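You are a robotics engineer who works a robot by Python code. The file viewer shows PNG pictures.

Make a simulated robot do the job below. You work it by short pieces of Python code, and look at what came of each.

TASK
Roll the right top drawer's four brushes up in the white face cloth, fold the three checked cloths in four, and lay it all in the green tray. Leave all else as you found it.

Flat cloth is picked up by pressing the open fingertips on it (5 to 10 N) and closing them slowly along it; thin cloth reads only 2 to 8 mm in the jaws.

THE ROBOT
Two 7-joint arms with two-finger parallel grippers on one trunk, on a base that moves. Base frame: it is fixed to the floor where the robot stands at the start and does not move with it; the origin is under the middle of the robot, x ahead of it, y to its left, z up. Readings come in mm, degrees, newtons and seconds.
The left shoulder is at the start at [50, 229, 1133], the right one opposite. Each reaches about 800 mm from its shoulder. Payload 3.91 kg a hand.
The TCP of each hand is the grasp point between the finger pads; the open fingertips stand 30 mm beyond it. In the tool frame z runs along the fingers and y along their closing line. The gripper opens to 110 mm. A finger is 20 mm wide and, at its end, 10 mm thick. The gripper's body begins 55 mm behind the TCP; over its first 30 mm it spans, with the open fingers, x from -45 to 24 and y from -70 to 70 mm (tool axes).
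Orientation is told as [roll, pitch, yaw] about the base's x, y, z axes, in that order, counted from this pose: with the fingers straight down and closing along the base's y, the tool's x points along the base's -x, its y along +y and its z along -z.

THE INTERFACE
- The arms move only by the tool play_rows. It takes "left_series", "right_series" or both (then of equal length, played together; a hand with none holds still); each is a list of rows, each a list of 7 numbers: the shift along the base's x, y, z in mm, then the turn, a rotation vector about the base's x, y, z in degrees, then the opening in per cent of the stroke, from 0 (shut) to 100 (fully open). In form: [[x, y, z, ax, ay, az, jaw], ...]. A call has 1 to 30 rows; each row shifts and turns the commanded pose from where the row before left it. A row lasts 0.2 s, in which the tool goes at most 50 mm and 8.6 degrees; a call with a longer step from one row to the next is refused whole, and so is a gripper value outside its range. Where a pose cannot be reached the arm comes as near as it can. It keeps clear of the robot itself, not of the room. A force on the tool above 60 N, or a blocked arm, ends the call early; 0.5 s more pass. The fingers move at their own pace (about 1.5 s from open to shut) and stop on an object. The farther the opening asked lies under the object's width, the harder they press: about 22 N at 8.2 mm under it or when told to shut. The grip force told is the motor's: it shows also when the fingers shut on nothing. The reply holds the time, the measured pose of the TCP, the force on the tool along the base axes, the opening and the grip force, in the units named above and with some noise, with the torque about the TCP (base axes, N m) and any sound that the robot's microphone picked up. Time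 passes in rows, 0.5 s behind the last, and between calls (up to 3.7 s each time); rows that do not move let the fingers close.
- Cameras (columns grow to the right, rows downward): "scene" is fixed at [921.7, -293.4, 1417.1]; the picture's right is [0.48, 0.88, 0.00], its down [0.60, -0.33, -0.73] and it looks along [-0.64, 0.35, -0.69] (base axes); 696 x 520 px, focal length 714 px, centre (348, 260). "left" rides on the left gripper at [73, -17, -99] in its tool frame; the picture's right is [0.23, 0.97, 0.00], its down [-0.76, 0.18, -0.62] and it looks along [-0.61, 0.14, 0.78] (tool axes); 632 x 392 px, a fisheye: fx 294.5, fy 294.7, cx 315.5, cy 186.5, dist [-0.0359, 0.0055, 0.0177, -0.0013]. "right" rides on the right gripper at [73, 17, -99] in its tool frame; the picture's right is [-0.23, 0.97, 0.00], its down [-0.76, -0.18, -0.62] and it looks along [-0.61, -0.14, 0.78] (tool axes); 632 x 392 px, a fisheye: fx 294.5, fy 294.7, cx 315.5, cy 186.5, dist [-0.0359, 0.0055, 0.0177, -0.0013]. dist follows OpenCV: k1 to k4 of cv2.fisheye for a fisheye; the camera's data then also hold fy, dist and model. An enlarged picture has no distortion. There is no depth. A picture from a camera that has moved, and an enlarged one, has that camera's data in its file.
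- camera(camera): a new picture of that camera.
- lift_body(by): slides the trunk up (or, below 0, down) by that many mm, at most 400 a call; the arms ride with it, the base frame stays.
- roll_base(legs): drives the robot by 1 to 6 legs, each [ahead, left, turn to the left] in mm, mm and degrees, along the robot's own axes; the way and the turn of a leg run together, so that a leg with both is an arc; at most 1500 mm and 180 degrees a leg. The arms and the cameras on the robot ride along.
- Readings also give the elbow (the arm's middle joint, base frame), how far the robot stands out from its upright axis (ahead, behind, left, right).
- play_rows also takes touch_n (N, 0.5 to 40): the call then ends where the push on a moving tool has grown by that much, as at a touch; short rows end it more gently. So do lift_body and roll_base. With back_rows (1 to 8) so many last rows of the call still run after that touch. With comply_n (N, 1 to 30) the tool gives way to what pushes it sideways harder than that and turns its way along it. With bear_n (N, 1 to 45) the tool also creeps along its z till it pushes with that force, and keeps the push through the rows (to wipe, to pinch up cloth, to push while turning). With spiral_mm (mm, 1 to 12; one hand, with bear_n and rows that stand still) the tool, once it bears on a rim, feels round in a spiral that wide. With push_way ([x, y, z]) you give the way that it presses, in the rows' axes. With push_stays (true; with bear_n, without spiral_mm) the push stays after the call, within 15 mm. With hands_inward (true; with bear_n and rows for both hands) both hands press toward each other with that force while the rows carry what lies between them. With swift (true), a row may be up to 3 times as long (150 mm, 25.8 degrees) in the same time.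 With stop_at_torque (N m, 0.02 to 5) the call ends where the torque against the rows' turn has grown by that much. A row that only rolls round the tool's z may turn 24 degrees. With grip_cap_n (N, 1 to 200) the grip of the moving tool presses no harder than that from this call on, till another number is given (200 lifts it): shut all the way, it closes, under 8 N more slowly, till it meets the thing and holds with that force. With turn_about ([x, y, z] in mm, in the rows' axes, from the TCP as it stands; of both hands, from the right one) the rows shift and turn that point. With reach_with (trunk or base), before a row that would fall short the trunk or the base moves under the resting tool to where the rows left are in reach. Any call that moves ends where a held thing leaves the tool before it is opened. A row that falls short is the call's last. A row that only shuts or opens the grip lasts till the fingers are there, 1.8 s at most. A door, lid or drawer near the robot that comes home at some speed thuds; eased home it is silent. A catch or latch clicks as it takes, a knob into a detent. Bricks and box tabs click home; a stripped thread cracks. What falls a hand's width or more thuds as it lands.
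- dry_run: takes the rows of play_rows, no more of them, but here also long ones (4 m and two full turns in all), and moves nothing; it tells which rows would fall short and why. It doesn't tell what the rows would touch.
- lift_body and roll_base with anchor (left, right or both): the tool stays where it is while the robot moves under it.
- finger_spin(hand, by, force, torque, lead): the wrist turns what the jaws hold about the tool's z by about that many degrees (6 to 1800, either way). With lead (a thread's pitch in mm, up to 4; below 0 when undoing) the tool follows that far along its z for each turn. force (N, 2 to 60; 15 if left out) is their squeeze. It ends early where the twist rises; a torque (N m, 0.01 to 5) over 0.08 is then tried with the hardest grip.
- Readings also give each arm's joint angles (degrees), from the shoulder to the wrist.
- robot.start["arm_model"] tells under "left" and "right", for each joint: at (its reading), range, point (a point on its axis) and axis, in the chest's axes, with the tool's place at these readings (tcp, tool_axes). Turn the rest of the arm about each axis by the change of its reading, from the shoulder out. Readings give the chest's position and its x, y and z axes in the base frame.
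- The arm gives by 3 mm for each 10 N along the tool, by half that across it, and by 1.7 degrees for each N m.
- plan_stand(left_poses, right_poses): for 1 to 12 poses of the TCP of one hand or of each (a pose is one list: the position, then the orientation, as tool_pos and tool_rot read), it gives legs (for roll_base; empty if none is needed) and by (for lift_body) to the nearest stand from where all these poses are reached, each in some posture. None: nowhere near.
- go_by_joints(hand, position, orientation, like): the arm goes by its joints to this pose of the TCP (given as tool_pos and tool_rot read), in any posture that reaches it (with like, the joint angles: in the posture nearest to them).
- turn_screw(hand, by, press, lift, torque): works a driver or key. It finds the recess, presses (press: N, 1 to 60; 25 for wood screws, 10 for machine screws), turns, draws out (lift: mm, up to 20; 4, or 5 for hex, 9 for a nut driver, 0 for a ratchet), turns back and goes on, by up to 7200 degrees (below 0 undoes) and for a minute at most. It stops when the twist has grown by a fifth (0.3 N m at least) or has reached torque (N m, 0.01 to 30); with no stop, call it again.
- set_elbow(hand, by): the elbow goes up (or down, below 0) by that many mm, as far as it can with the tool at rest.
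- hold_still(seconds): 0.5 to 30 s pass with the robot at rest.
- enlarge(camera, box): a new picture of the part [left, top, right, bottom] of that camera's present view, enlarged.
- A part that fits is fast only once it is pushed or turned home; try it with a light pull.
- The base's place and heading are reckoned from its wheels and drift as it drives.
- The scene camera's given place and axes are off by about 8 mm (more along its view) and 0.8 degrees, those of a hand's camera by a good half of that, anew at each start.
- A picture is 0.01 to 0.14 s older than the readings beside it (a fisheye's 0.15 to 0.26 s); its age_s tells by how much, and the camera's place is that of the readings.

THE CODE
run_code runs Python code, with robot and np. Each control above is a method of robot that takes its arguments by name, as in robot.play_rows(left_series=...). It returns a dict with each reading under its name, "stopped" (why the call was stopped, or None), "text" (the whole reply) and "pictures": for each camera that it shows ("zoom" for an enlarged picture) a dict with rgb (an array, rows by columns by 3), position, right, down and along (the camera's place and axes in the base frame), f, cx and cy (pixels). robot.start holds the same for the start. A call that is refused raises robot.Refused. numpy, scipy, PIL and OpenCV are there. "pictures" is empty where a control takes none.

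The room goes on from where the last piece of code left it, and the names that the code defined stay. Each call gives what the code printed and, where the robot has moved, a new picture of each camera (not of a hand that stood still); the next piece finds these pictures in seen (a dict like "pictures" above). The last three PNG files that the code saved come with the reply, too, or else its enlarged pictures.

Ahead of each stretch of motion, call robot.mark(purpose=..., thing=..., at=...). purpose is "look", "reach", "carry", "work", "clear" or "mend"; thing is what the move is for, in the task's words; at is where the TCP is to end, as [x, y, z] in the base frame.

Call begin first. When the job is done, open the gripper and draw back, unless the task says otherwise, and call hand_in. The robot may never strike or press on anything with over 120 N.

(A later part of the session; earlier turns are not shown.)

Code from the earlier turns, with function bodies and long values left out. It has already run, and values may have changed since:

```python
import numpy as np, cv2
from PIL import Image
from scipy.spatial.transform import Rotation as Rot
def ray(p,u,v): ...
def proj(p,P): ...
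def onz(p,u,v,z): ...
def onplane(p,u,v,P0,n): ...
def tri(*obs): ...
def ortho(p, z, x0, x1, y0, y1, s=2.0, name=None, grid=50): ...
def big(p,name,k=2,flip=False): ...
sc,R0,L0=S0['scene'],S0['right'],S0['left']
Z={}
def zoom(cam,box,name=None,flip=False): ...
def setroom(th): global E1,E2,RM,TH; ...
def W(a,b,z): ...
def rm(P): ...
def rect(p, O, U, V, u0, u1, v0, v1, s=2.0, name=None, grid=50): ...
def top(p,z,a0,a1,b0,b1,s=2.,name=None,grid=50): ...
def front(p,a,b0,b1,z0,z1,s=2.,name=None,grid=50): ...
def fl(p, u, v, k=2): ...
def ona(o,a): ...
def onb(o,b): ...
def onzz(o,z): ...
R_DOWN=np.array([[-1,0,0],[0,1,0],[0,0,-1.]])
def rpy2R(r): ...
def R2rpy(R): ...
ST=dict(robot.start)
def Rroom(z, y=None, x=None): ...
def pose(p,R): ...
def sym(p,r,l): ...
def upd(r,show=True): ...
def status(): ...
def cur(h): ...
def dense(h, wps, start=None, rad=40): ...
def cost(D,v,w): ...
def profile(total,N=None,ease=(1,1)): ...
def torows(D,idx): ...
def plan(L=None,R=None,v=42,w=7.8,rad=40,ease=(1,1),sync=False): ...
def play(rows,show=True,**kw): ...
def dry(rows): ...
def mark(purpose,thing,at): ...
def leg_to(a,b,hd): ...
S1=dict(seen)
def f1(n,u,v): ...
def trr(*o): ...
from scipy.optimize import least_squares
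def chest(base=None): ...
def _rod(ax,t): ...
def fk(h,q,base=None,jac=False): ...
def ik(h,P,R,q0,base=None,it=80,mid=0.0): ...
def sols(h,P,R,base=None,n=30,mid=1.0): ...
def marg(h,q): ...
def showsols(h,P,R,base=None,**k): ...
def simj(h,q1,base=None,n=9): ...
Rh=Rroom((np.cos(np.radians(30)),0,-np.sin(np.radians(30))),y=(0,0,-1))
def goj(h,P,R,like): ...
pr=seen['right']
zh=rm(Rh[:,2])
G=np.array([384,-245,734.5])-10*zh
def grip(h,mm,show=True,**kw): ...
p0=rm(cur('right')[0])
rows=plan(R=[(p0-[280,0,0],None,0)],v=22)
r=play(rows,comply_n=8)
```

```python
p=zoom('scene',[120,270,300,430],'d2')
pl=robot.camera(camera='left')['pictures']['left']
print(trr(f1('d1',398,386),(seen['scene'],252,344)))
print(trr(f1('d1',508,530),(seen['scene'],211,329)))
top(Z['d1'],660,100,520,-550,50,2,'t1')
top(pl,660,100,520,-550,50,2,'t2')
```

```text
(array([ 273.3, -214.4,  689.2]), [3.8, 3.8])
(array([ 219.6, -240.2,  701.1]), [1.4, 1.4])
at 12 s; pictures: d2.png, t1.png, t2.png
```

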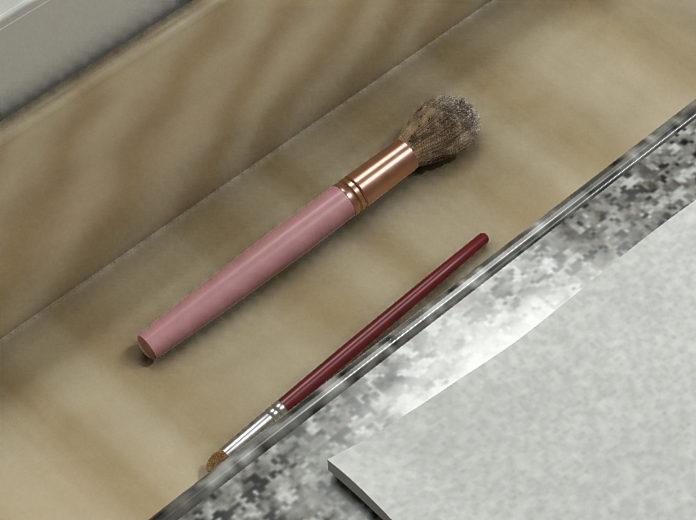

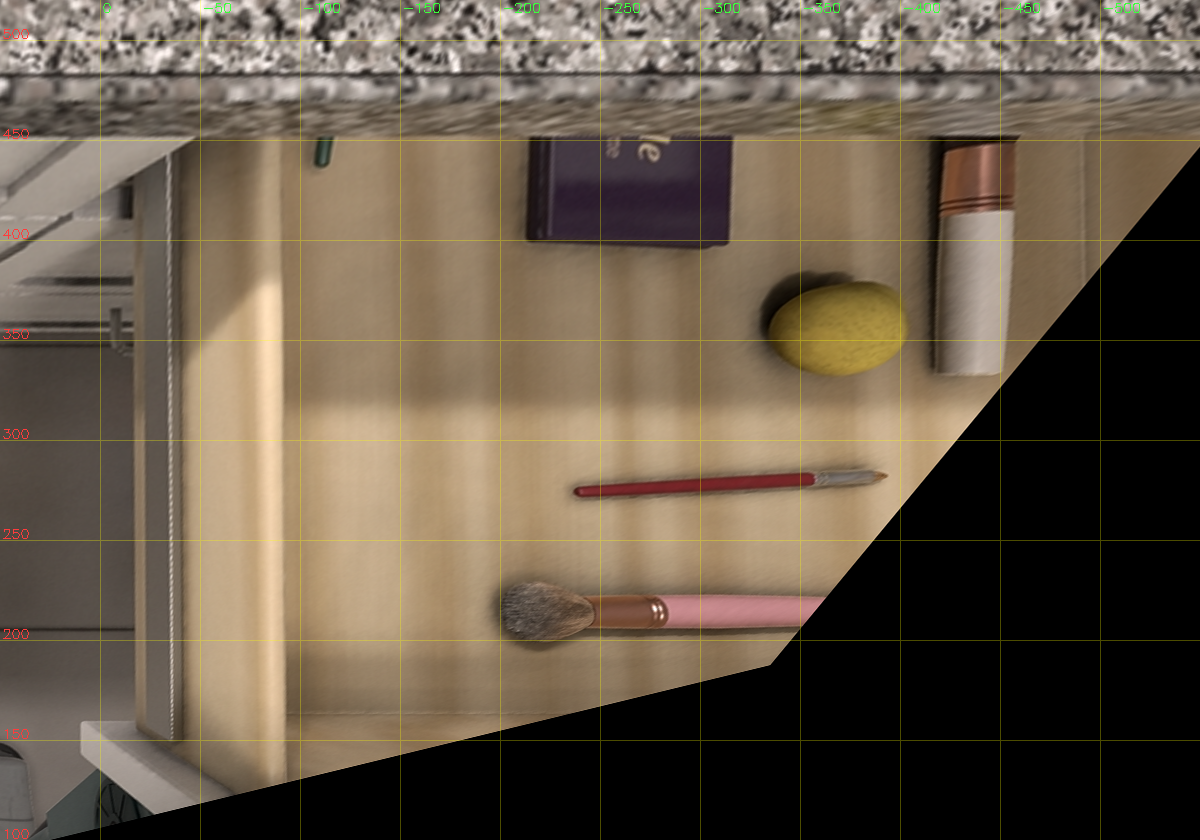

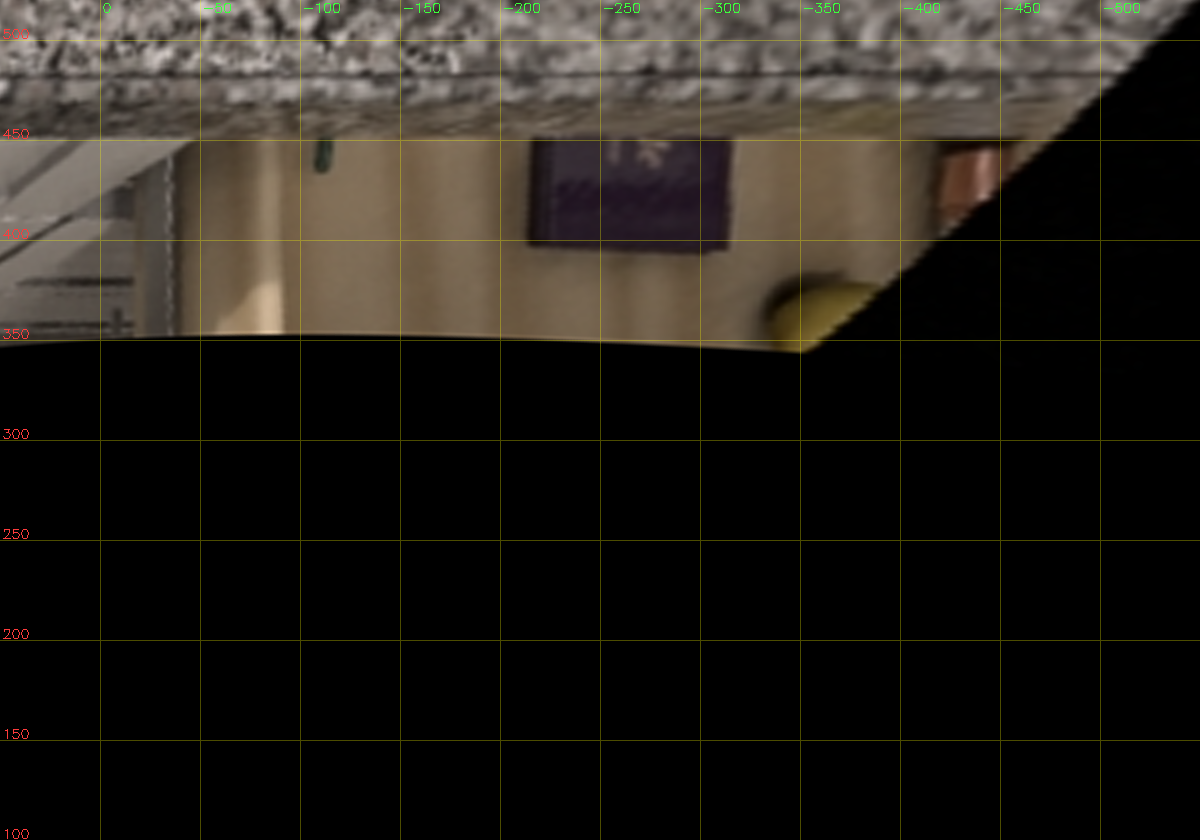

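```python
p0=rm(cur('right')[0])
r=dry(plan(R=[(p0-[120,-1,0],None,0)],v=12))
for ba in(-130,-180,-240):
  for tilt in(0,15,30):
    t=np.radians(tilt); RR=Rroom((np.sin(t),0,-np.cos(t)),x=(0,-1,0))
    q,e=ik('right',W(510,-275,905),RR,[73,33,-66,63,71,-96,-60],base=(ba,2,0,1133),mid=1)
    print(ba,tilt,q.round(0),round(e,1))
```

```text
12 rows: every row is in reach
-130 0 [ 81.  21. -74.  35.  75. -91. -77.] 0.0
-130 15 [ 76.  34. -71.  61.  68. -80. -65.] 0.0
-130 30 [ 69.  41. -67.  77.  56. -69. -55.] 0.0
-180 0 [ 86.   6. -69.   3.  68. -85. -93.] 28.5
-180 15 [ 79.  20. -68.  34.  66. -77. -78.] 0.0
-180 30 [ 72.  32. -67.  59.  58. -66. -65.] 0.0
-240 0 [ 86.   5. -70.   3.  67. -82. -93.] 78.9
-240 15 [ 85.   5. -68.   3.  67. -69. -93.] 40.3
-240 30 [ 80.  11. -60.  16.  59. -58. -87.] 0.4
at 12 s; pictures: scene
```

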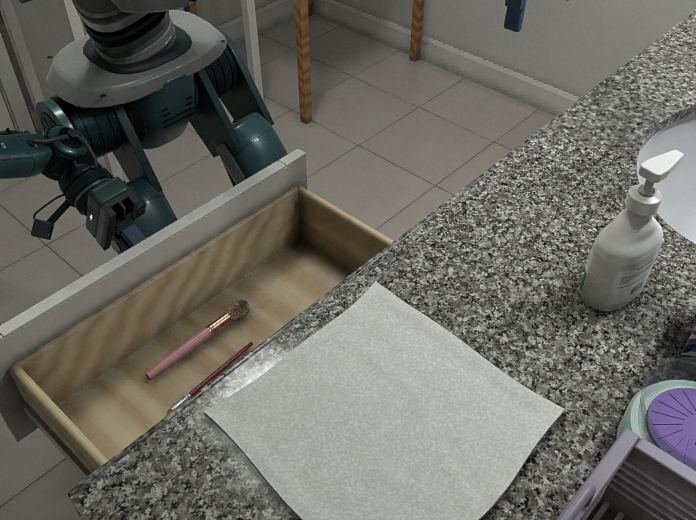

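```python
mark('work','right top drawer',p0-[115,-1,0])
r=play(plan(R=[(p0-[115,-1.5,0],None,0)],v=10),comply_n=8,touch_n=14)
p=zoom('left',[0,0,200,140],'d1',True)
top(Z['d1'],690,0,480,-550,50,2,'t1')
```

```text
t=16.8 stopped=stopped in row 12 (right hand): the force on the tool changed by as much as was asked; the commanded pose now lies on the row's line, as far along as the tool got
 left: room [ 378.8  222.2 1048.4] z[ 0. -0. -1.] y[-0.01  1.   -0.  ] F[0.  0.  0.1] w=110.0 g=0.0 q=[110, 41, -100, 87, -76, 94, -135] elb=[ 151.  420. 1212.]
 right: room [  12.1 -240.8  738. ] z[ 0.88 -0.01 -0.48] y[-0.48 -0.02 -0.88] F[ 1.6  1.3 -0.6] w=9.9 g=21.8 q=[-1, 62, -105, 126, -74, -90, 27] elb=[ -85. -495.  971.]
 base room [-126.    2.] hd 0.1 chest z 1132.9
 | right joints allow a turn about the tool's z of: [80.0, -140.0] | stopped in row 12 (right hand): the force on the tool changed by as much as was asked; the commanded pose now lies on the row's line, as far along as the tool got
at 17 s; pictures: scene, right, d1.png, t1.png
```

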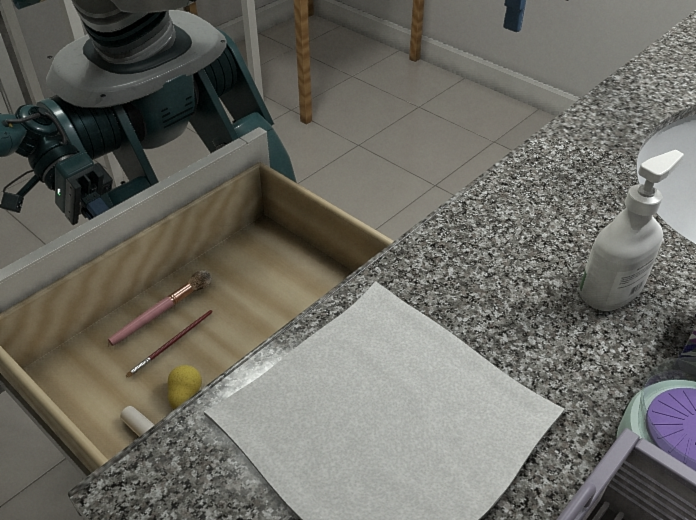

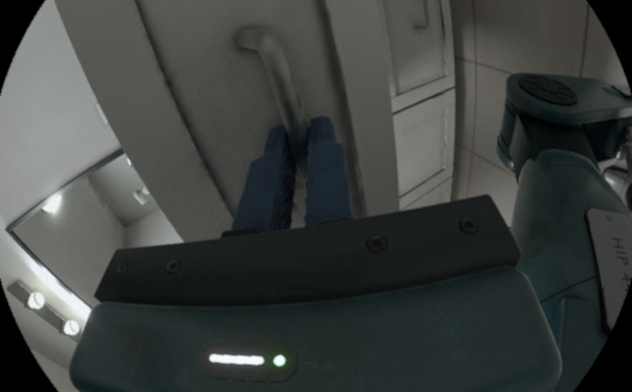

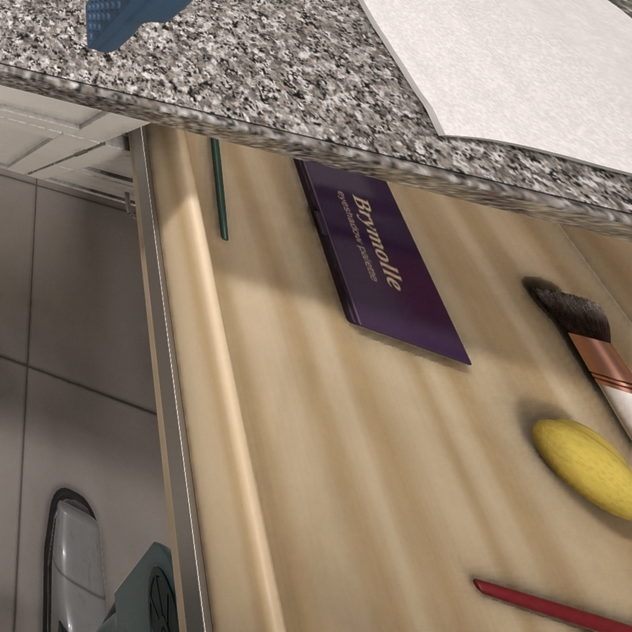

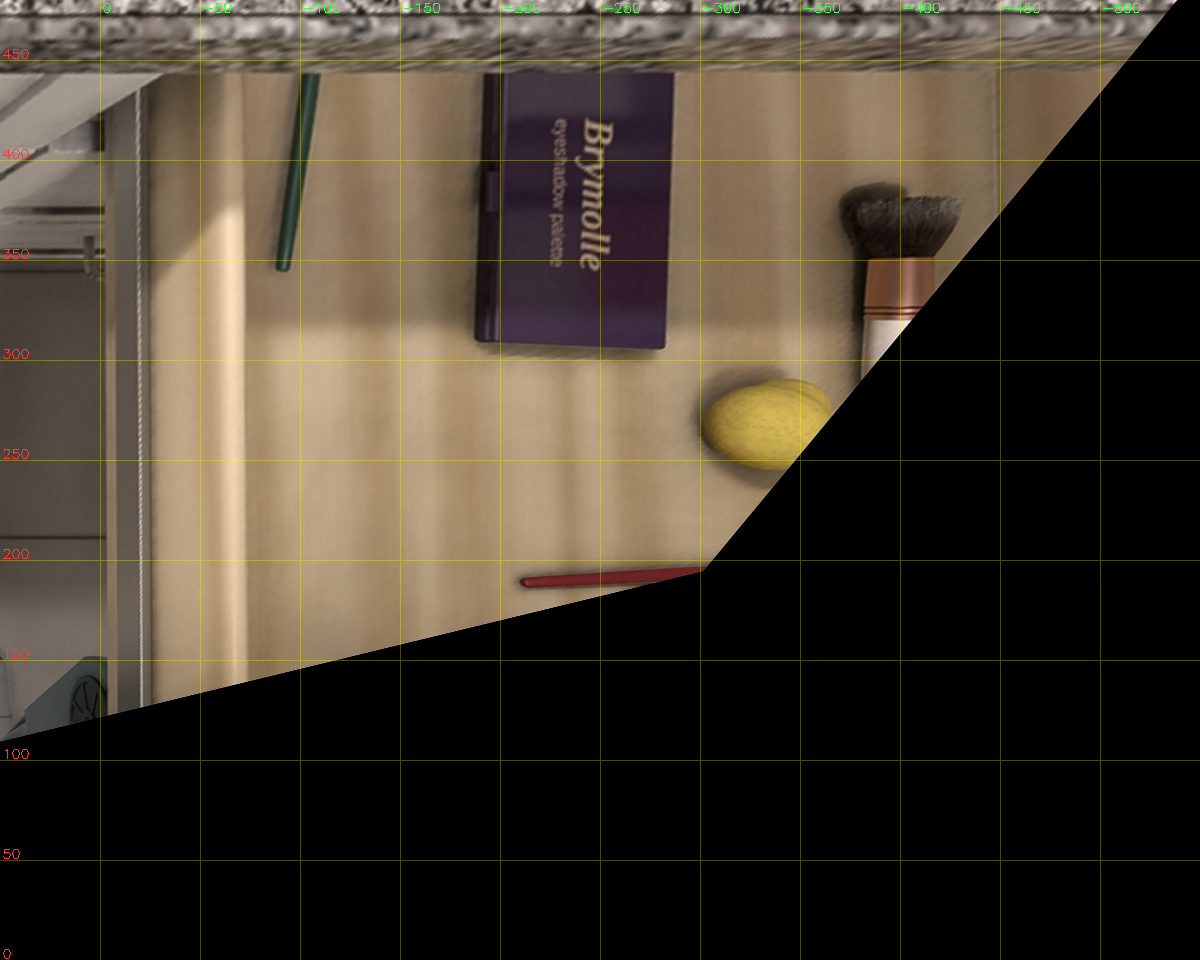

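```python
S3=dict(seen); pr=seen['right']; P,Rr=cur('right'); HANDLE1=rm(P).copy(); RH1=Rr.copy()
def intool(h,p,u,v,x,st=None):
    P,Rr=st or cur(h); X=onplane(p,u,v,P+Rr[:,0]*x,Rr[:,0]); return ((X-P)@Rr).round(1)
for n,(u,v) in dict(railTL=(117,245),railBL=(96,298),railTR=(490,196),railBR=(521,253),hTL=(98,306),hL=(70,370),hTR=(518,268),hR=(560,360)).items():
    print(n,intool('right',pr,u,v,24),intool('right',pr,u,v,15))
for n,(u,v) in dict(tipL=(277,126),tipR=(321,117),stepR=(343,143),stepL=(253,160)).items():
    print(n,intool('right',pr,u,v,10))
p=zoom('scene',[0,110,300,460],'d2'); big(p,'d2.png')
top(seen['scene'],690,0,400,-550,50,2,'t2')
p=zoom('scene',[0,110,150,240],'d3')
```

```text
railTL [ 24.  -63.8 -47.1] [ 15.  -78.6 -37.7]
railBL [ 24.  -61.2 -68.9] [ 15.  -75.5 -63.5]
railTR [ 24.   49.1 -51.4] [ 15.   55.  -42.8]
railBR [ 24.   48.7 -69.5] [ 15.   54.6 -64.1]
hTL [ 24.  -58.4 -71.6] [ 15.  -72.2 -66.7]
hL [ 24.  -59.8 -92.5] [ 15.  -73.9 -91.4]
hTR [ 24.   46.4 -72.7] [ 15.   51.8 -67.9]
hR [ 24.   47.  -93.2] [ 15.   52.5 -92.2]
tipL [ 10.  -18.4  39.9]
tipR [10.   5.2 39.1]
stepR [10.  14.2  8.9]
stepL [ 10.  -26.5  10.2]
at 17 s; pictures: d2.png, t2.png, d3.png
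```

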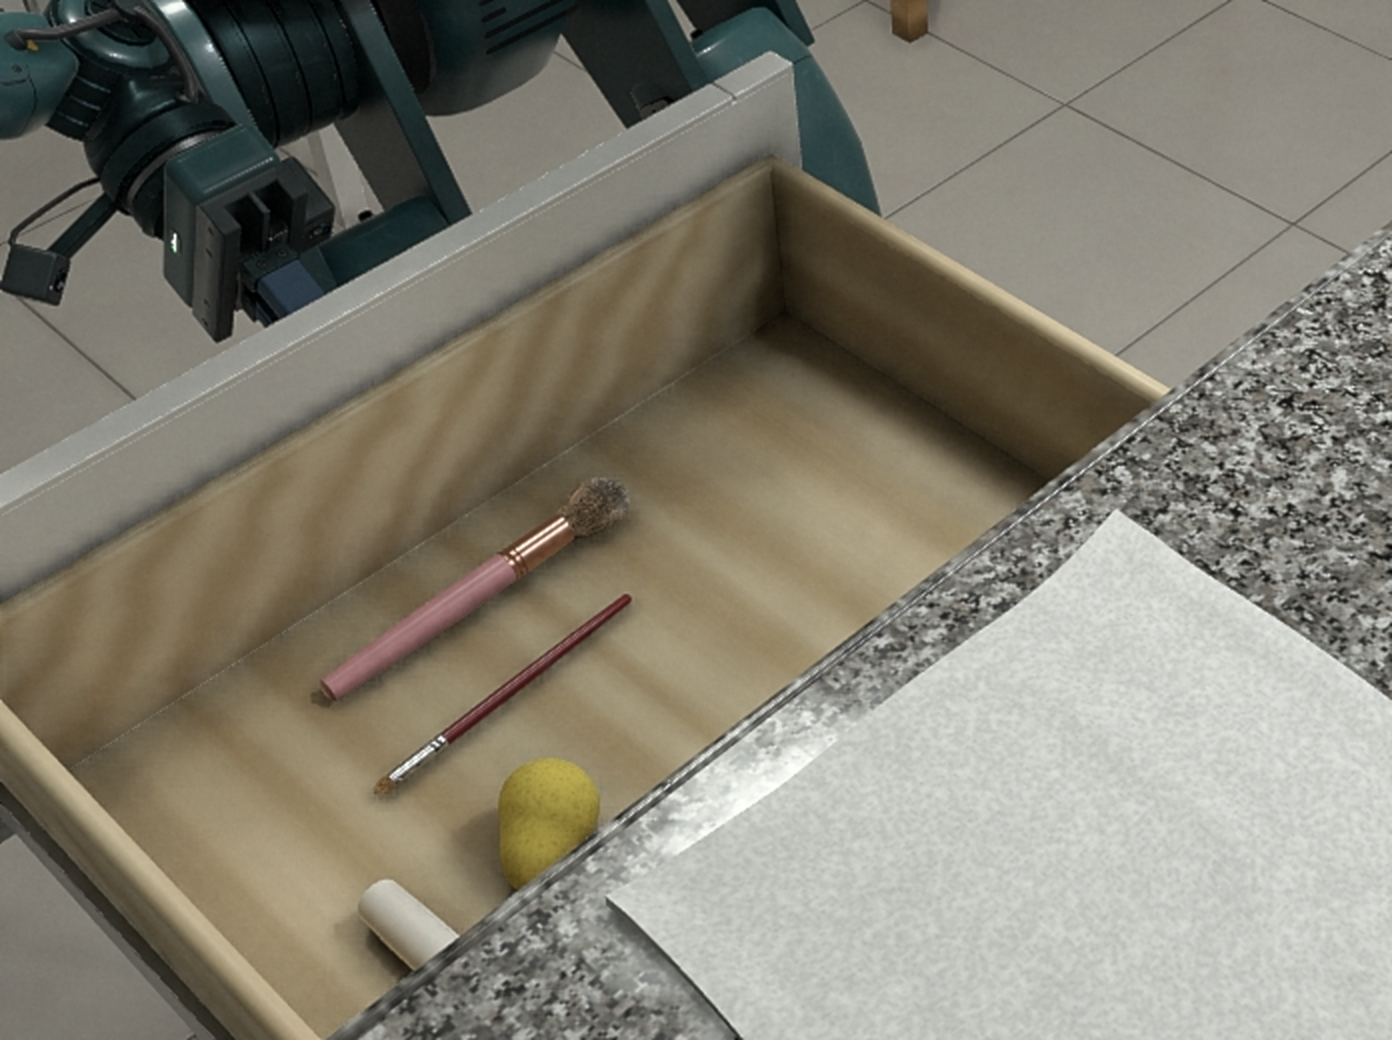

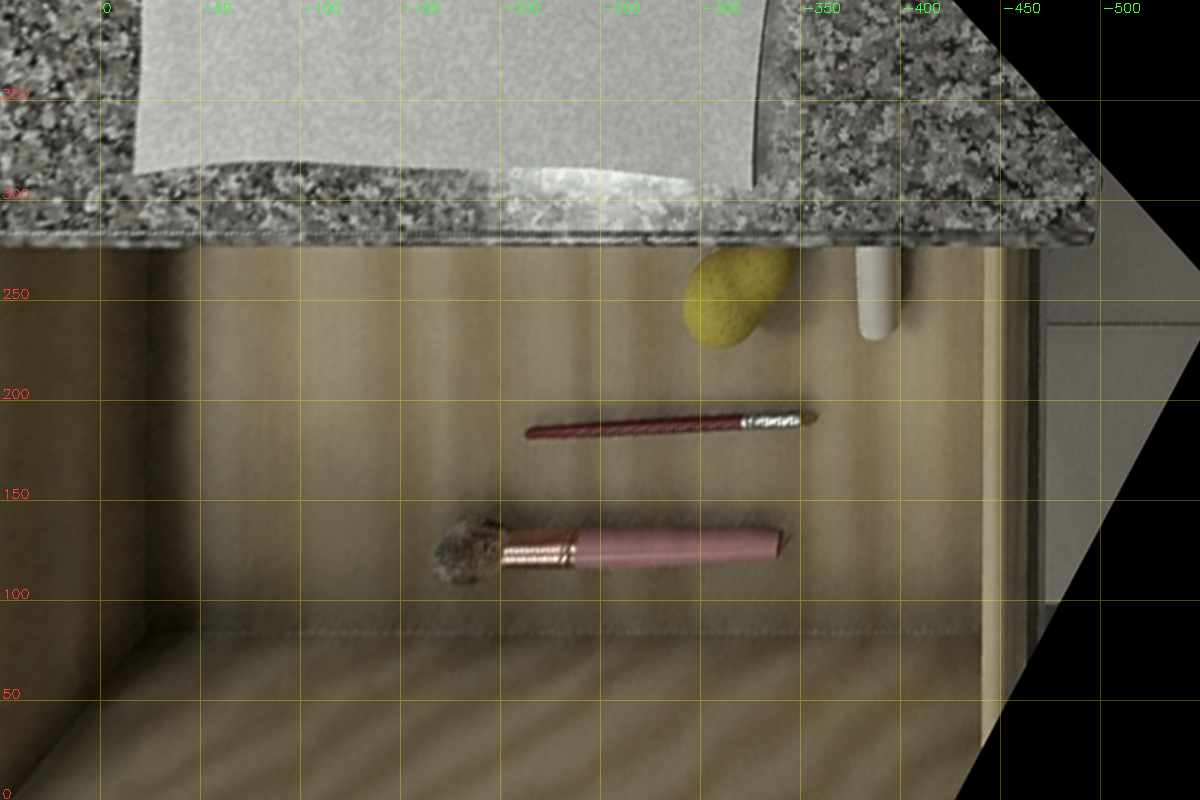

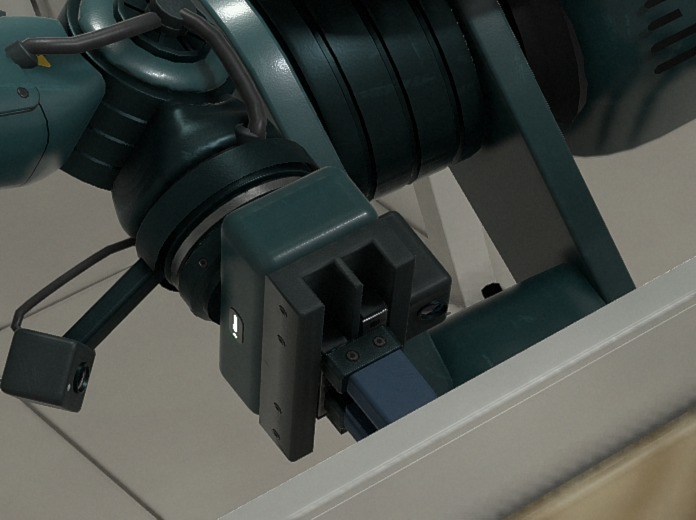

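```python
def gridimg(p,name,k=2,step=20,crop=None):
    im=p['rgb']; u0,v0,u1,v1=crop or (0,0,im.shape[1],im.shape[0])
    im=cv2.resize(im[v0:v1,u0:u1],None,fx=k,fy=k,interpolation=cv2.INTER_CUBIC); im=(255*(im/255.)**.7).astype(np.uint8); ov=im.copy()
    for u in range(int(np.ceil(u0/step))*step,u1,step): cv2.line(ov,(int((u-u0+.5)*k),0),(int((u-u0+.5)*k),9999),(255,255,0),1)
    for v in range(int(np.ceil(v0/step))*step,v1,step): cv2.line(ov,(0,int((v-v0+.5)*k)),(9999,int((v-v0+.5)*k)),(255,255,0),1)
    im=cv2.addWeighted(ov,.2,im,.8,0)
    for u in range(int(np.ceil(u0/step))*step,u1,step): cv2.putText(im,str(u),(int((u-u0)*k)+2,12),0,.4,(60,255,60),1)
    for v in range(int(np.ceil(v0/step))*step,v1,step): cv2.putText(im,str(v),(2,int((v-v0)*k)-2),0,.4,(255,60,60),1)
    Image.fromarray(im).save(name+'.png')
gridimg(R0,'g1',3,20,(80,80,560,320)); gridimg(L0,'g2',3,20,(40,80,560,350))
p=zoom('right',[240,100,370,230],'g3')
```

```text
at 17 s; pictures: g1.png, g2.png, g3.png
```

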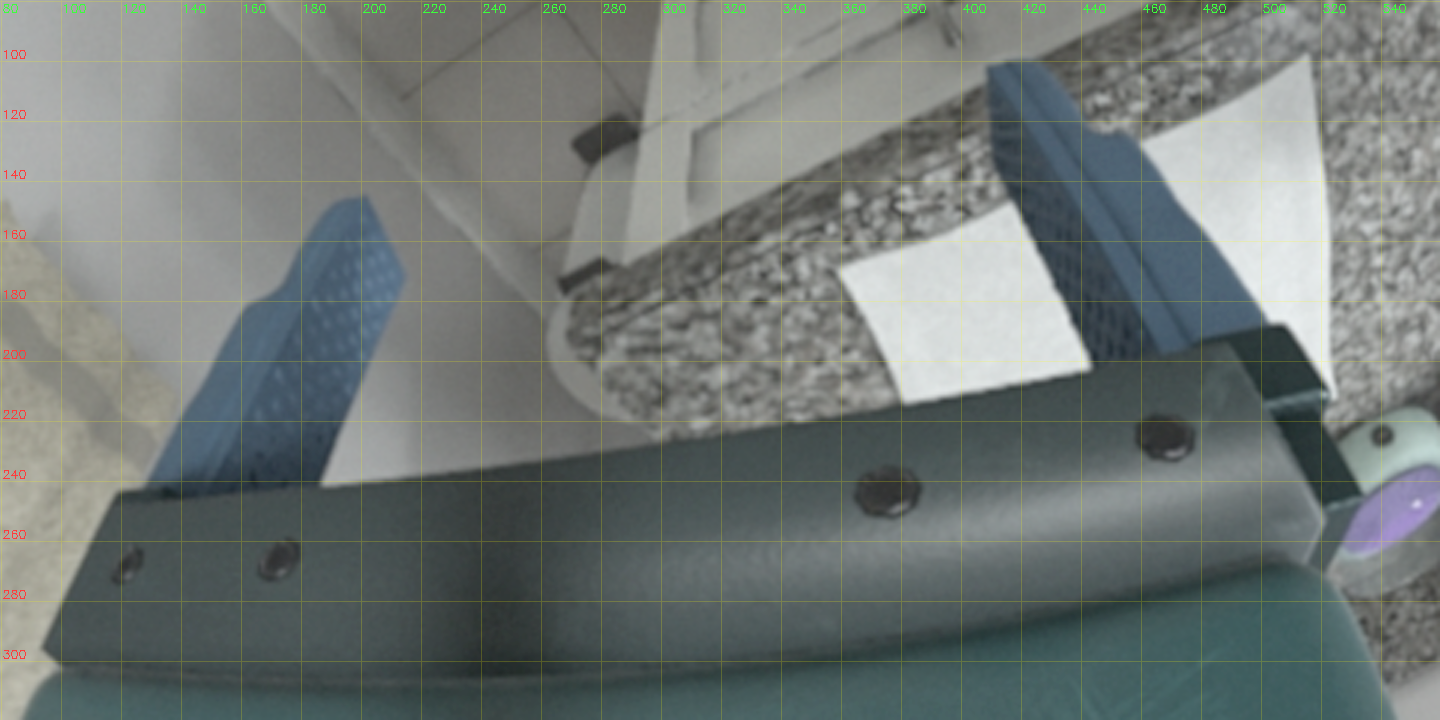

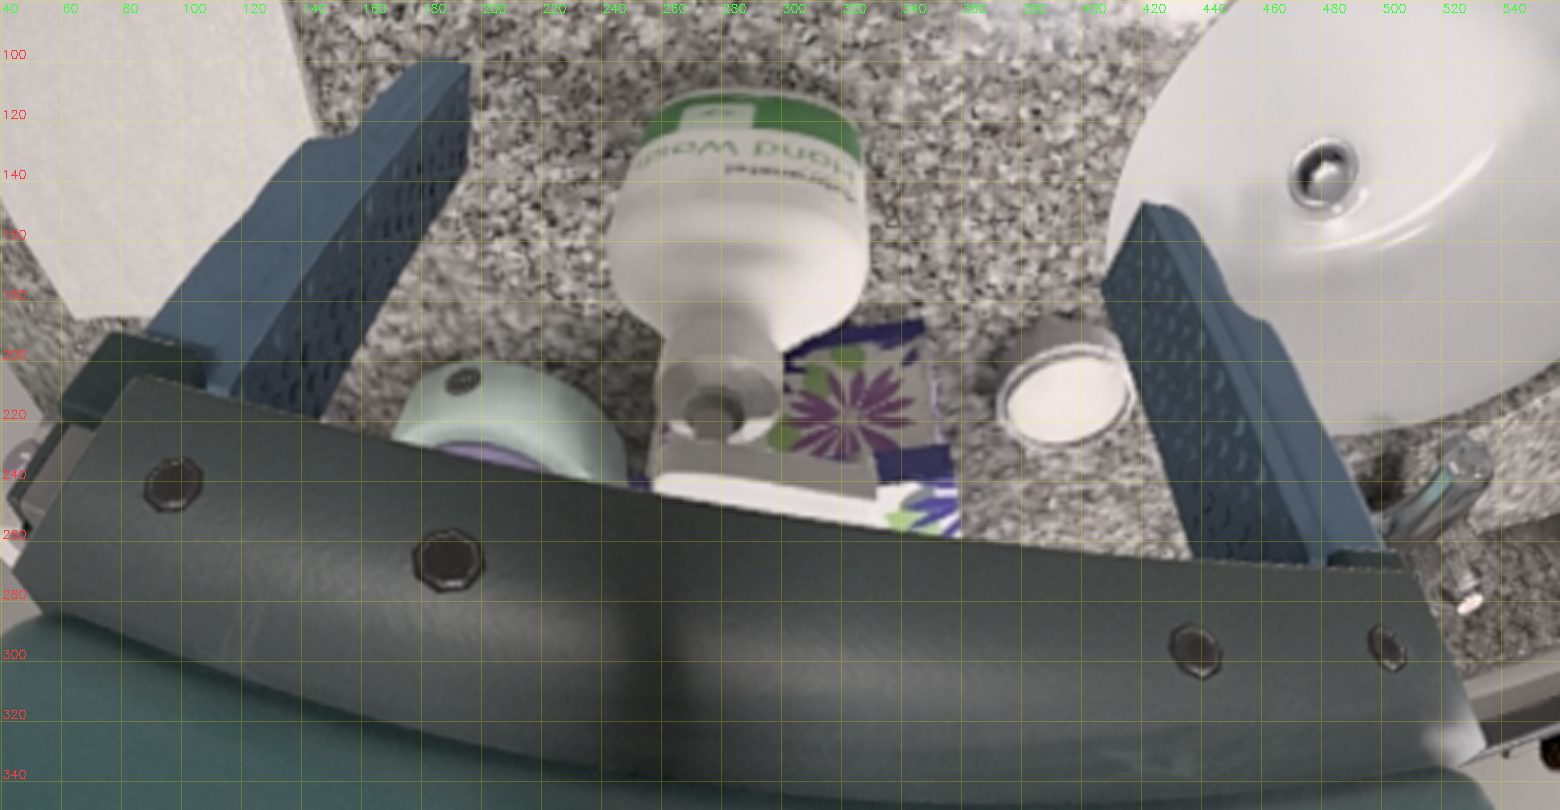

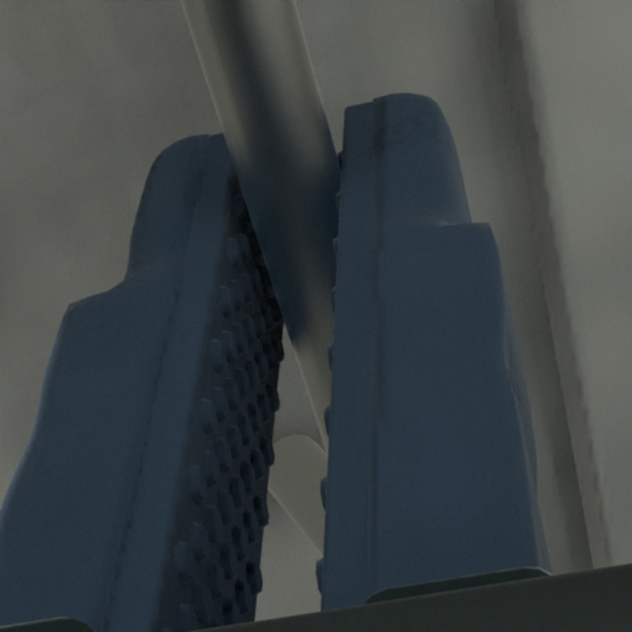

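```python
def camtool(h,p,st):
    P=np.array(st[h+'_tool_pos']); R=rpy2R(st[h+'_tool_rot'])
    q=dict(p); q['position']=(np.array(p['position'])-P)@R
    for k in('right','down','along'): q[k]=np.array(p[k])@R
    return q
CT={'right':camtool('right',R0,robot.start),'left':camtool('left',L0,robot.start)}
def adj(p,d):
    # d: shift (camera axes), rotation vector deg (camera axes)
    A=np.stack([p['right'],p['down'],p['along']],1); q=dict(p); q['position']=np.array(p['position'])+A@d[:3]
    B=A@Rot.from_rotvec(d[3:6],degrees=True).as_matrix(); q['right'],q['down'],q['along']=B.T; return q
OBS={'right':[(201.5,145),(214.5,171),(409,102),(411,135),(118.5,243),(93.5,296),(489,193),(521.5,253),(122,268),(172.5,266),(375.5,243.5),(468,225.5)],
     'left':[(196.5,102),(195,137),(420.5,147),(406.5,175),(84,205),(43.5,270),(507,270),(534.5,329),(97.5,241),(189,266.5),(438,296.5),(502,295.5)]}
def model(g):
    w,xr,yr,z1,z2,xs,y1,y2,zs,zt,yt=g
    return np.array([(w,-yt,zt),(-w,-yt,zt),(w,yt,zt),(-w,yt,zt),(xr,-yr,z1),(xr,-yr,z2),(xr,yr,z1),(xr,yr,z2),(xs,-y1,zs),(xs,-y2,zs),(xs,y2,zs),(xs,y1,zs)])
g0=np.array([10,24,55,-55,-72,24.5,45,27,-62,30,55.]); gs=np.array([1,1.5,9,1.5,9,2,9,9,9,.5,.7])
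def res(x):
    M=model(x[12:]); r=[]
    for i,h in enumerate(('right','left')):
        d=x[6*i:6*i+6]; r+=list((proj(adj(CT[h],d),M)-OBS[h]).ravel()/1.0)+list(d[:3]/3.5)+list(d[3:]/.35)
    return np.r_[r,(x[12:]-g0)/gs]
s=least_squares(res,np.r_[np.zeros(12),g0]); print(s.x.round(2),s.cost); print(res(s.x).round(1))
CAL={'right':s.x[:6],'left':s.x[6:12],'scene':np.zeros(6)}
```

```text
[ 5.830e+00  3.720e+00 -2.840e+00 -2.300e-01  8.000e-02 -6.900e-01
  4.040e+00  1.180e+00  9.360e+00 -1.900e-01 -2.000e-01  5.000e-02
  9.460e+00  2.204e+01  5.484e+01 -5.464e+01 -7.403e+01  2.383e+01
  4.472e+01  2.448e+01 -6.468e+01  2.993e+01  5.583e+01] 30.83406736106394
[ 0.5 -0.8  0.5  0.2  0.   0.3  0.1 -0.3 -1.1  4.   0.2 -0.4 -0.9 -0.2
  0.7  0.4 -0.3 -0.9  0.5 -0.8  0.3 -0.5 -0.3 -0.3  1.7  1.1 -0.8 -0.7
  0.2 -2.  -0.6  0.1  0.2 -0.7 -0.5  0.2 -0.5  1.3  2.2 -1.2 -0.7  0.2
  1.9 -0.9 -1.  -0.8 -0.5  0.7 -0.3  0.4 -0.2  0.4 -0.1  0.3  1.2  0.3
  2.7 -0.5 -0.6  0.2 -0.5 -1.3 -0.   0.2 -0.2 -0.3 -0.  -0.3 -0.3 -0.1
  1.2]
at 17 s; pictures: none, as the robot has not moved
```

```python
def C(p,cam): return adj(p,CAL[cam])
def match(pa,pb,z,a0,a1,b0,b1,s=1.0,win=24,srch=22,step=25,thr=.6):
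    A=cv2.cvtColor(top(pa,z,a0,a1,b0,b1,s,None,0),cv2.COLOR_RGB2GRAY).astype(np.float32); B=cv2.cvtColor(top(pb,z,a0,a1,b0,b1,s,None,0),cv2.COLOR_RGB2GRAY).astype(np.float32)
    f=lambda I:cv2.GaussianBlur(I,(0,0),1.2)-cv2.GaussianBlur(I,(0,0),6)
    A2,B2=f(A),f(B); out=[]; m=win+srch
    for r in range(m,A.shape[0]-m,step):
        for c in range(m,A.shape[1]-m,step):
            T=A2[r-win:r+win+1,c-win:c+win+1]
            if A[r-win:r+win+1,c-win:c+win+1].min()<=0 or T.std()<6: continue
            M=cv2.matchTemplate(B2[r-m:r+m+1,c-m:c+m+1],T,cv2.TM_CCOEFF_NORMED); _,mx,_,(x,y)=cv2.minMaxLoc(M)
            if mx<thr or min(x,y)<1 or max(x,y)>2*srch-1: continue
            dx=.5*(M[y,x-1]-M[y,x+1])/(M[y,x-1]-2*M[y,x]+M[y,x+1]); dy=.5*(M[y-1,x]-M[y+1,x])/(M[y-1,x]-2*M[y,x]+M[y+1,x])
            Pa=W(a1-(r+.5)/s,b1-(c+.5)/s,z); Pb=W(a1-(r+y+dy-srch+.5)/s,b1-(c+x+dx-srch+.5)/s,z)
            out.append((proj(pa,Pa),proj(pb,Pb),rm(Pa),rm(Pb-Pa),mx))
    return out
cR0,cL0=C(R0,'right'),C(L0,'left')
for nm,pa,pb in(('R0-L0',cR0,cL0),('R0-L1',cR0,C(S1['left'],'left')),('R1-L1',C(S1['right'],'right'),C(S1['left'],'left')),('sc-L0',sc,cL0),('sc-R0',sc,cR0),('sc-R1',sc,C(S1['right'],'right'))):
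    M=match(pa,pb,866,380,740,-540,400)
    if M:
        T=np.array([rm(tri((pa,*m[0]),(pb,*m[1]))[0]) for m in M]); print(nm,len(M),'z',np.median(T[:,2]).round(1),T[:,2].std().round(1),'shift',np.median([m[3] for m in M],0).round(1))
```

```text
R0-L0 58 z 858.1 3.6 shift [ 4.2 10.6  0. ]
R0-L1 42 z 856.4 1.2 shift [ 2.2 17.3  0. ]
R1-L1 68 z 858.8 1.7 shift [-1.4  9.6  0. ]
sc-L0 79 z 865.3 5.4 shift [7.  4.8 0. ]
sc-R0 92 z 867.9 2.6 shift [ 2.1 -3.9  0. ]
sc-R1 61 z 870.2 2.0 shift [ 6.3 -5.4  0. ]
at 17 s; pictures: none, as the robot has not moved
```

```python
V={'sc':sc,'R0':cR0,'L0':cL0,'R1':C(S1['right'],'right'),'L1':C(S1['left'],'left')}; names=list(V)
MM=[]
for a,b in(('R0','L0'),('R0','L1'),('R1','L1'),('sc','L0'),('sc','R0'),('sc','R1'),('sc','L1'),('R0','R1'),('L0','L1')):
    M=match(V[a],V[b],860,400,700,-510,400)
    if len(M)>5:
        sh=np.array([m[3] for m in M]); k=np.linalg.norm(sh-np.median(sh,0),axis=1)<7
        M=[m for m,kk in zip(M,k) if kk][::2]; MM+=[(a,b,m[0],m[1]) for m in M]; print(a,b,len(M))
# right hand's fingertips in the scene pictures (start): inner tip centres
def res(x):
    VV={n:adj(V[n],x[6*i:6*i+6]) for i,n in enumerate(names)}; z=x[-1]; r=[]
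    for a,b,ua,ub in MM: r+=list((onz(VV[a],*ua,z)-onz(VV[b],*ub,z))[:2]/2.0)
    for i,n in enumerate(names):
        d=x[6*i:6*i+6]; r+=list(d[:3]/(np.array([6,6,12]) if n=='sc' else 2.2))+list(d[3:]/(.6 if n=='sc' else .3))
    return np.array(r)
s=least_squares(res,np.r_[np.zeros(30),860],loss='soft_l1'); print(s.x[:30].reshape(5,6).round(1),s.x[-1],np.abs(res(s.x)).mean())
CAL['scene']=s.x[:6]; ZC=s.x[-1]
cs=C(S3['scene'],'scene'); cd=C(Z['d1'],'left'); c2=C(Z['d2'],'scene')
print('red end',trr(fl(cd,475,584,1),(c2,628/2,598/2)))
print('cloth NL',trr(fl(cd,441,134,1),(c2,1117/2,511/2)))
im=top(cs,ZC,380,720,-540,0,2,None); im2=top(cs,682,40,330,-540,0,2,None); Image.fromarray(np.vstack([im,im2])).save('t1.png')
top(cd,682,40,480,-540,0,2,'t2');
```

```text
R0 L0 23
R0 L1 19
R1 L1 32
sc L0 37
sc R0 40
sc R1 24
sc L1 34
R0 R1 10
L0 L1 27
[[10.3  3.  -4.8 -0.6 -0.  -0.2]
 [ 1.9 -0.7  1.1  0.   0.   0.1]
 [-1.2  1.1 -0.3 -0.5  0.6  0.2]
 [-0.1 -3.4  0.   0.1 -0.   0.2]
 [-0.2  0.5 -2.9 -0.2  0.3  0.1]] 856.8957757707648 0.22552119277860957
red end (array([ 193.3, -212.8,  674.9]), [0.7, 0.7])
cloth NL (array([ 440.1, -153.5,  859.5]), [0.5, 0.5])
at 17 s; pictures: t1.png, t2.png
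```

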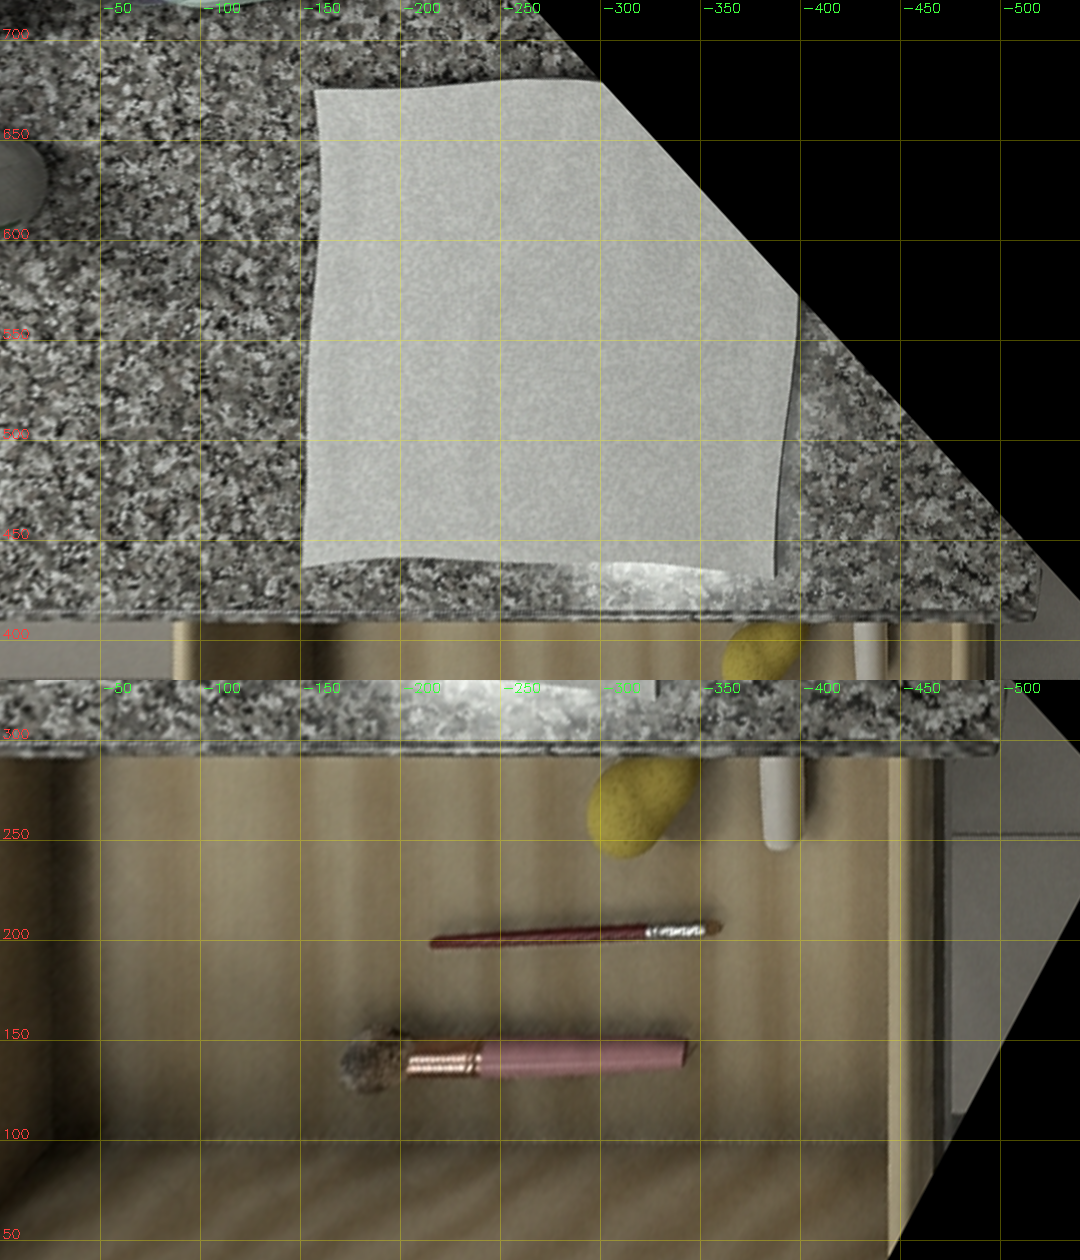

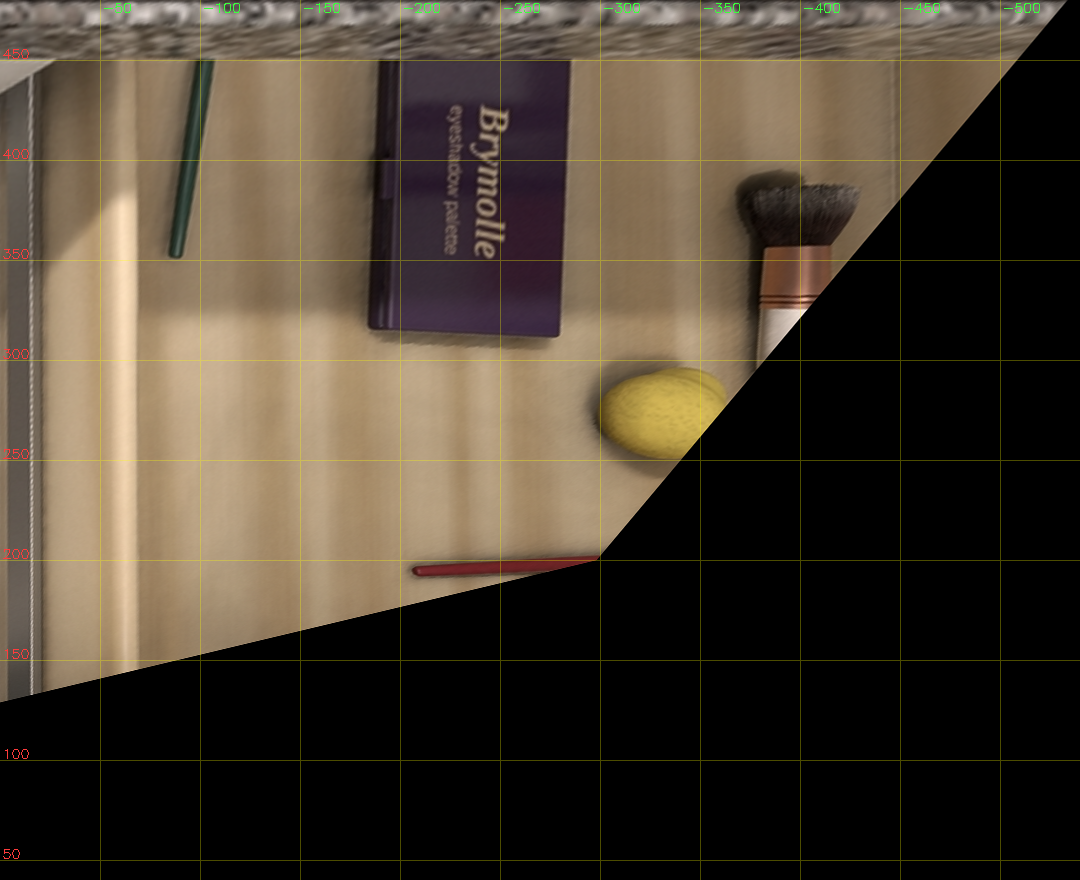

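```python
def D(yaw=0,fwd=0,side=0):
    # fingers down; yaw 0: camera toward the robot, closing along b. fwd: fingers point ahead by so many deg; side: fingers point to the left
    return RM@(Rot.from_euler('x',side,degrees=True)*Rot.from_euler('y',-fwd,degrees=True)*Rot.from_euler('z',yaw,degrees=True)).as_matrix()@R_DOWN
def track(h,wps,base=None,q0=None,n=4,mid=1):
    q=np.array(q0 if q0 is not None else ST[h+'_joint angles'],float)
    p,R,_=fk(h,q,base); Dn=dense(h,wps,start=(p,R,0),rad=0)
    for i in range(0,len(Dn[0]),100//n):
        q,e=ik(h,Dn[0][i],Dn[1][i].as_matrix(),q,base,it=30,mid=mid)
        if i%100==0 or e>2: print(i,rm(Dn[0][i]).round(0),q.round(0),'err',round(e,1),'elb',rm(fk(h,q,base)[2][3]).round(0))
    return q
print(rm(D(90,60)[:,2]).round(2),rm(D(90,60)[:,0]).round(2),rm(D(0,0,10)[:,2]).round(2))
p0=rm(cur('right')[0]); zh=rm(cur('right')[1][:,2])
wp=[(p0-28*zh,None,42),((5,-275,840),D(85,50),42),((120,-340,895),D(55,20),42),((300,-388,810),D(0,0),42)]
q=track('right',wp+[((315,-388,703),D(0),42),((315,-388,880),D(0),42),((420,-330,930),D(-45,15),42),((555,-300,900),D(-90,25),42),((350,-270,930),D(-90,5),42),((140,-260,800),D(-90,-10),42),((140,-260,702),D(-90,-10),42)])
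r=dry(plan(R=wp))
```

```text
[ 0.87  0.   -0.5 ] [-0. -1. -0.] [ 0.    0.17 -0.98]
0 [  12. -241.  738.] [-17.  63. -87. 126. -77. -83.  25.] err 0.0 elb [-122. -497.  980.]
100 [ -12. -240.  751.] [-28.  63. -81. 127. -83. -83.  24.] err 0.0 elb [-146. -498.  991.]
175 [   1. -266.  818.] [-24.  80. -86. 143. -74. -83.  26.] err 21.4 elb [-105. -532. 1065.]
200 [   5. -275.  840.] [-22.  88. -89. 143. -72. -82.  30.] err 63.0 elb [ -87. -539. 1104.]
225 [  34. -291.  854.] [-13. 104. -85. 143. -54. -72.  39.] err 136.9 elb [ -62. -536. 1188.]
250 [  62. -308.  868.] [  0. 125. -77. 143. -30. -53.  48.] err 207.7 elb [ -73. -495. 1295.]
275 [  91. -324.  881.] [  9. 130. -63. 143.   6. -38.  40.] err 183.4 elb [ -96. -479. 1318.]
300 [ 120. -340.  895.] [  9. 126. -46. 143.  46. -34.  20.] err 94.8 elb [ -88. -491. 1301.]
400 [ 300. -388.  810.] [ 37.  64. -46.  98.  69. -87.  26.] err 0.0 elb [  23. -503. 1024.]
500 [ 315. -388.  703.] [ 42.  58. -66.  82.  68. -70.  23.] err 0.0 elb [  52. -482. 1004.]
600 [ 315. -388.  880.] [ 67.  70. -73.  99.  82. -87.  28.] err 0.0 elb [  43. -513. 1089.]
700 [ 420. -330.  930.] [ 80.  56. -79.  90.  76. -80.  79.] err 0.0 elb [ 109. -477. 1103.]
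800 [ 555. -300.  900.] [ 75.  33. -70.  55.  64. -68. 111.] err 0.0 elb [ 186. -382. 1068.]
900 [ 350. -270.  930.] [ 82.  56. -81. 102.  82. -89. 137.] err 0.0 elb [ 113. -474. 1108.]
1000 [ 140. -260.  800.] [ 52.  69. -81. 131.  71. -83. 152.] err 0.1 elb [  26. -513. 1057.]
1100 [ 140. -260.  702.] [ 22.  59. -61. 117.  55. -82. 144.] err 0.1 elb [  -3. -488.  976.]
20 rows: right hand would fall short: row 5, 6, 7, 8, 9, 10, 11, 12, 13 (row 5: joint 4 at its end (1 is at the shoulder); short by 7.0 mm and 1.0 degrees; another posture of the arm reaches the last pose; with reach_with the robot looks for a place from which the rows are in reach)
at 17 s; pictures: scene
```

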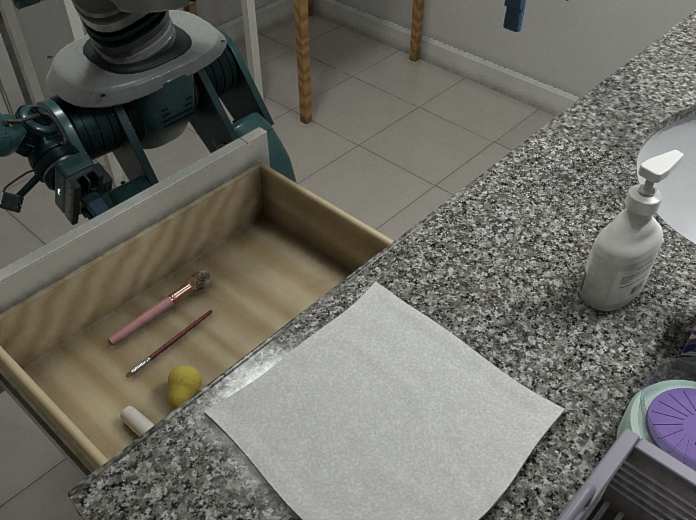

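```python
wp=[(p0-28*zh,None,42),((-10,-370,860),D(90,70),42),((90,-420,885),D(80,58),42),((210,-410,865),D(45,30),42),((300,-388,800),D(0,0),42)]
q=track('right',wp)
rows=plan(R=wp,rad=30); r=dry(rows)
```

```text
0 [  12. -241.  738.] [-17.  63. -87. 126. -77. -83.  25.] err 0.0 elb [-122. -497.  980.]
100 [ -12. -240.  751.] [-28.  63. -81. 127. -83. -83.  24.] err 0.0 elb [-146. -498.  991.]
200 [ -10. -370.  860.] [-22.  96. -96. 134. -95. -96.  51.] err 0.1 elb [ -74. -541. 1144.]
300 [  90. -420.  885.] [ -5. 121. -86. 141. -76. -62.  76.] err 0.1 elb [ -63. -507. 1273.]
400 [ 210. -410.  865.] [-13. 122. -35. 132.  21. -21.  52.] err 0.0 elb [ -26. -499. 1280.]
500 [ 300. -388.  800.] [-62. 129.  19.  97. 108. -42.  28.] err 0.1 elb [ 110. -465. 1210.]
24 rows: every row is in reach
at 17 s; pictures: scene
```

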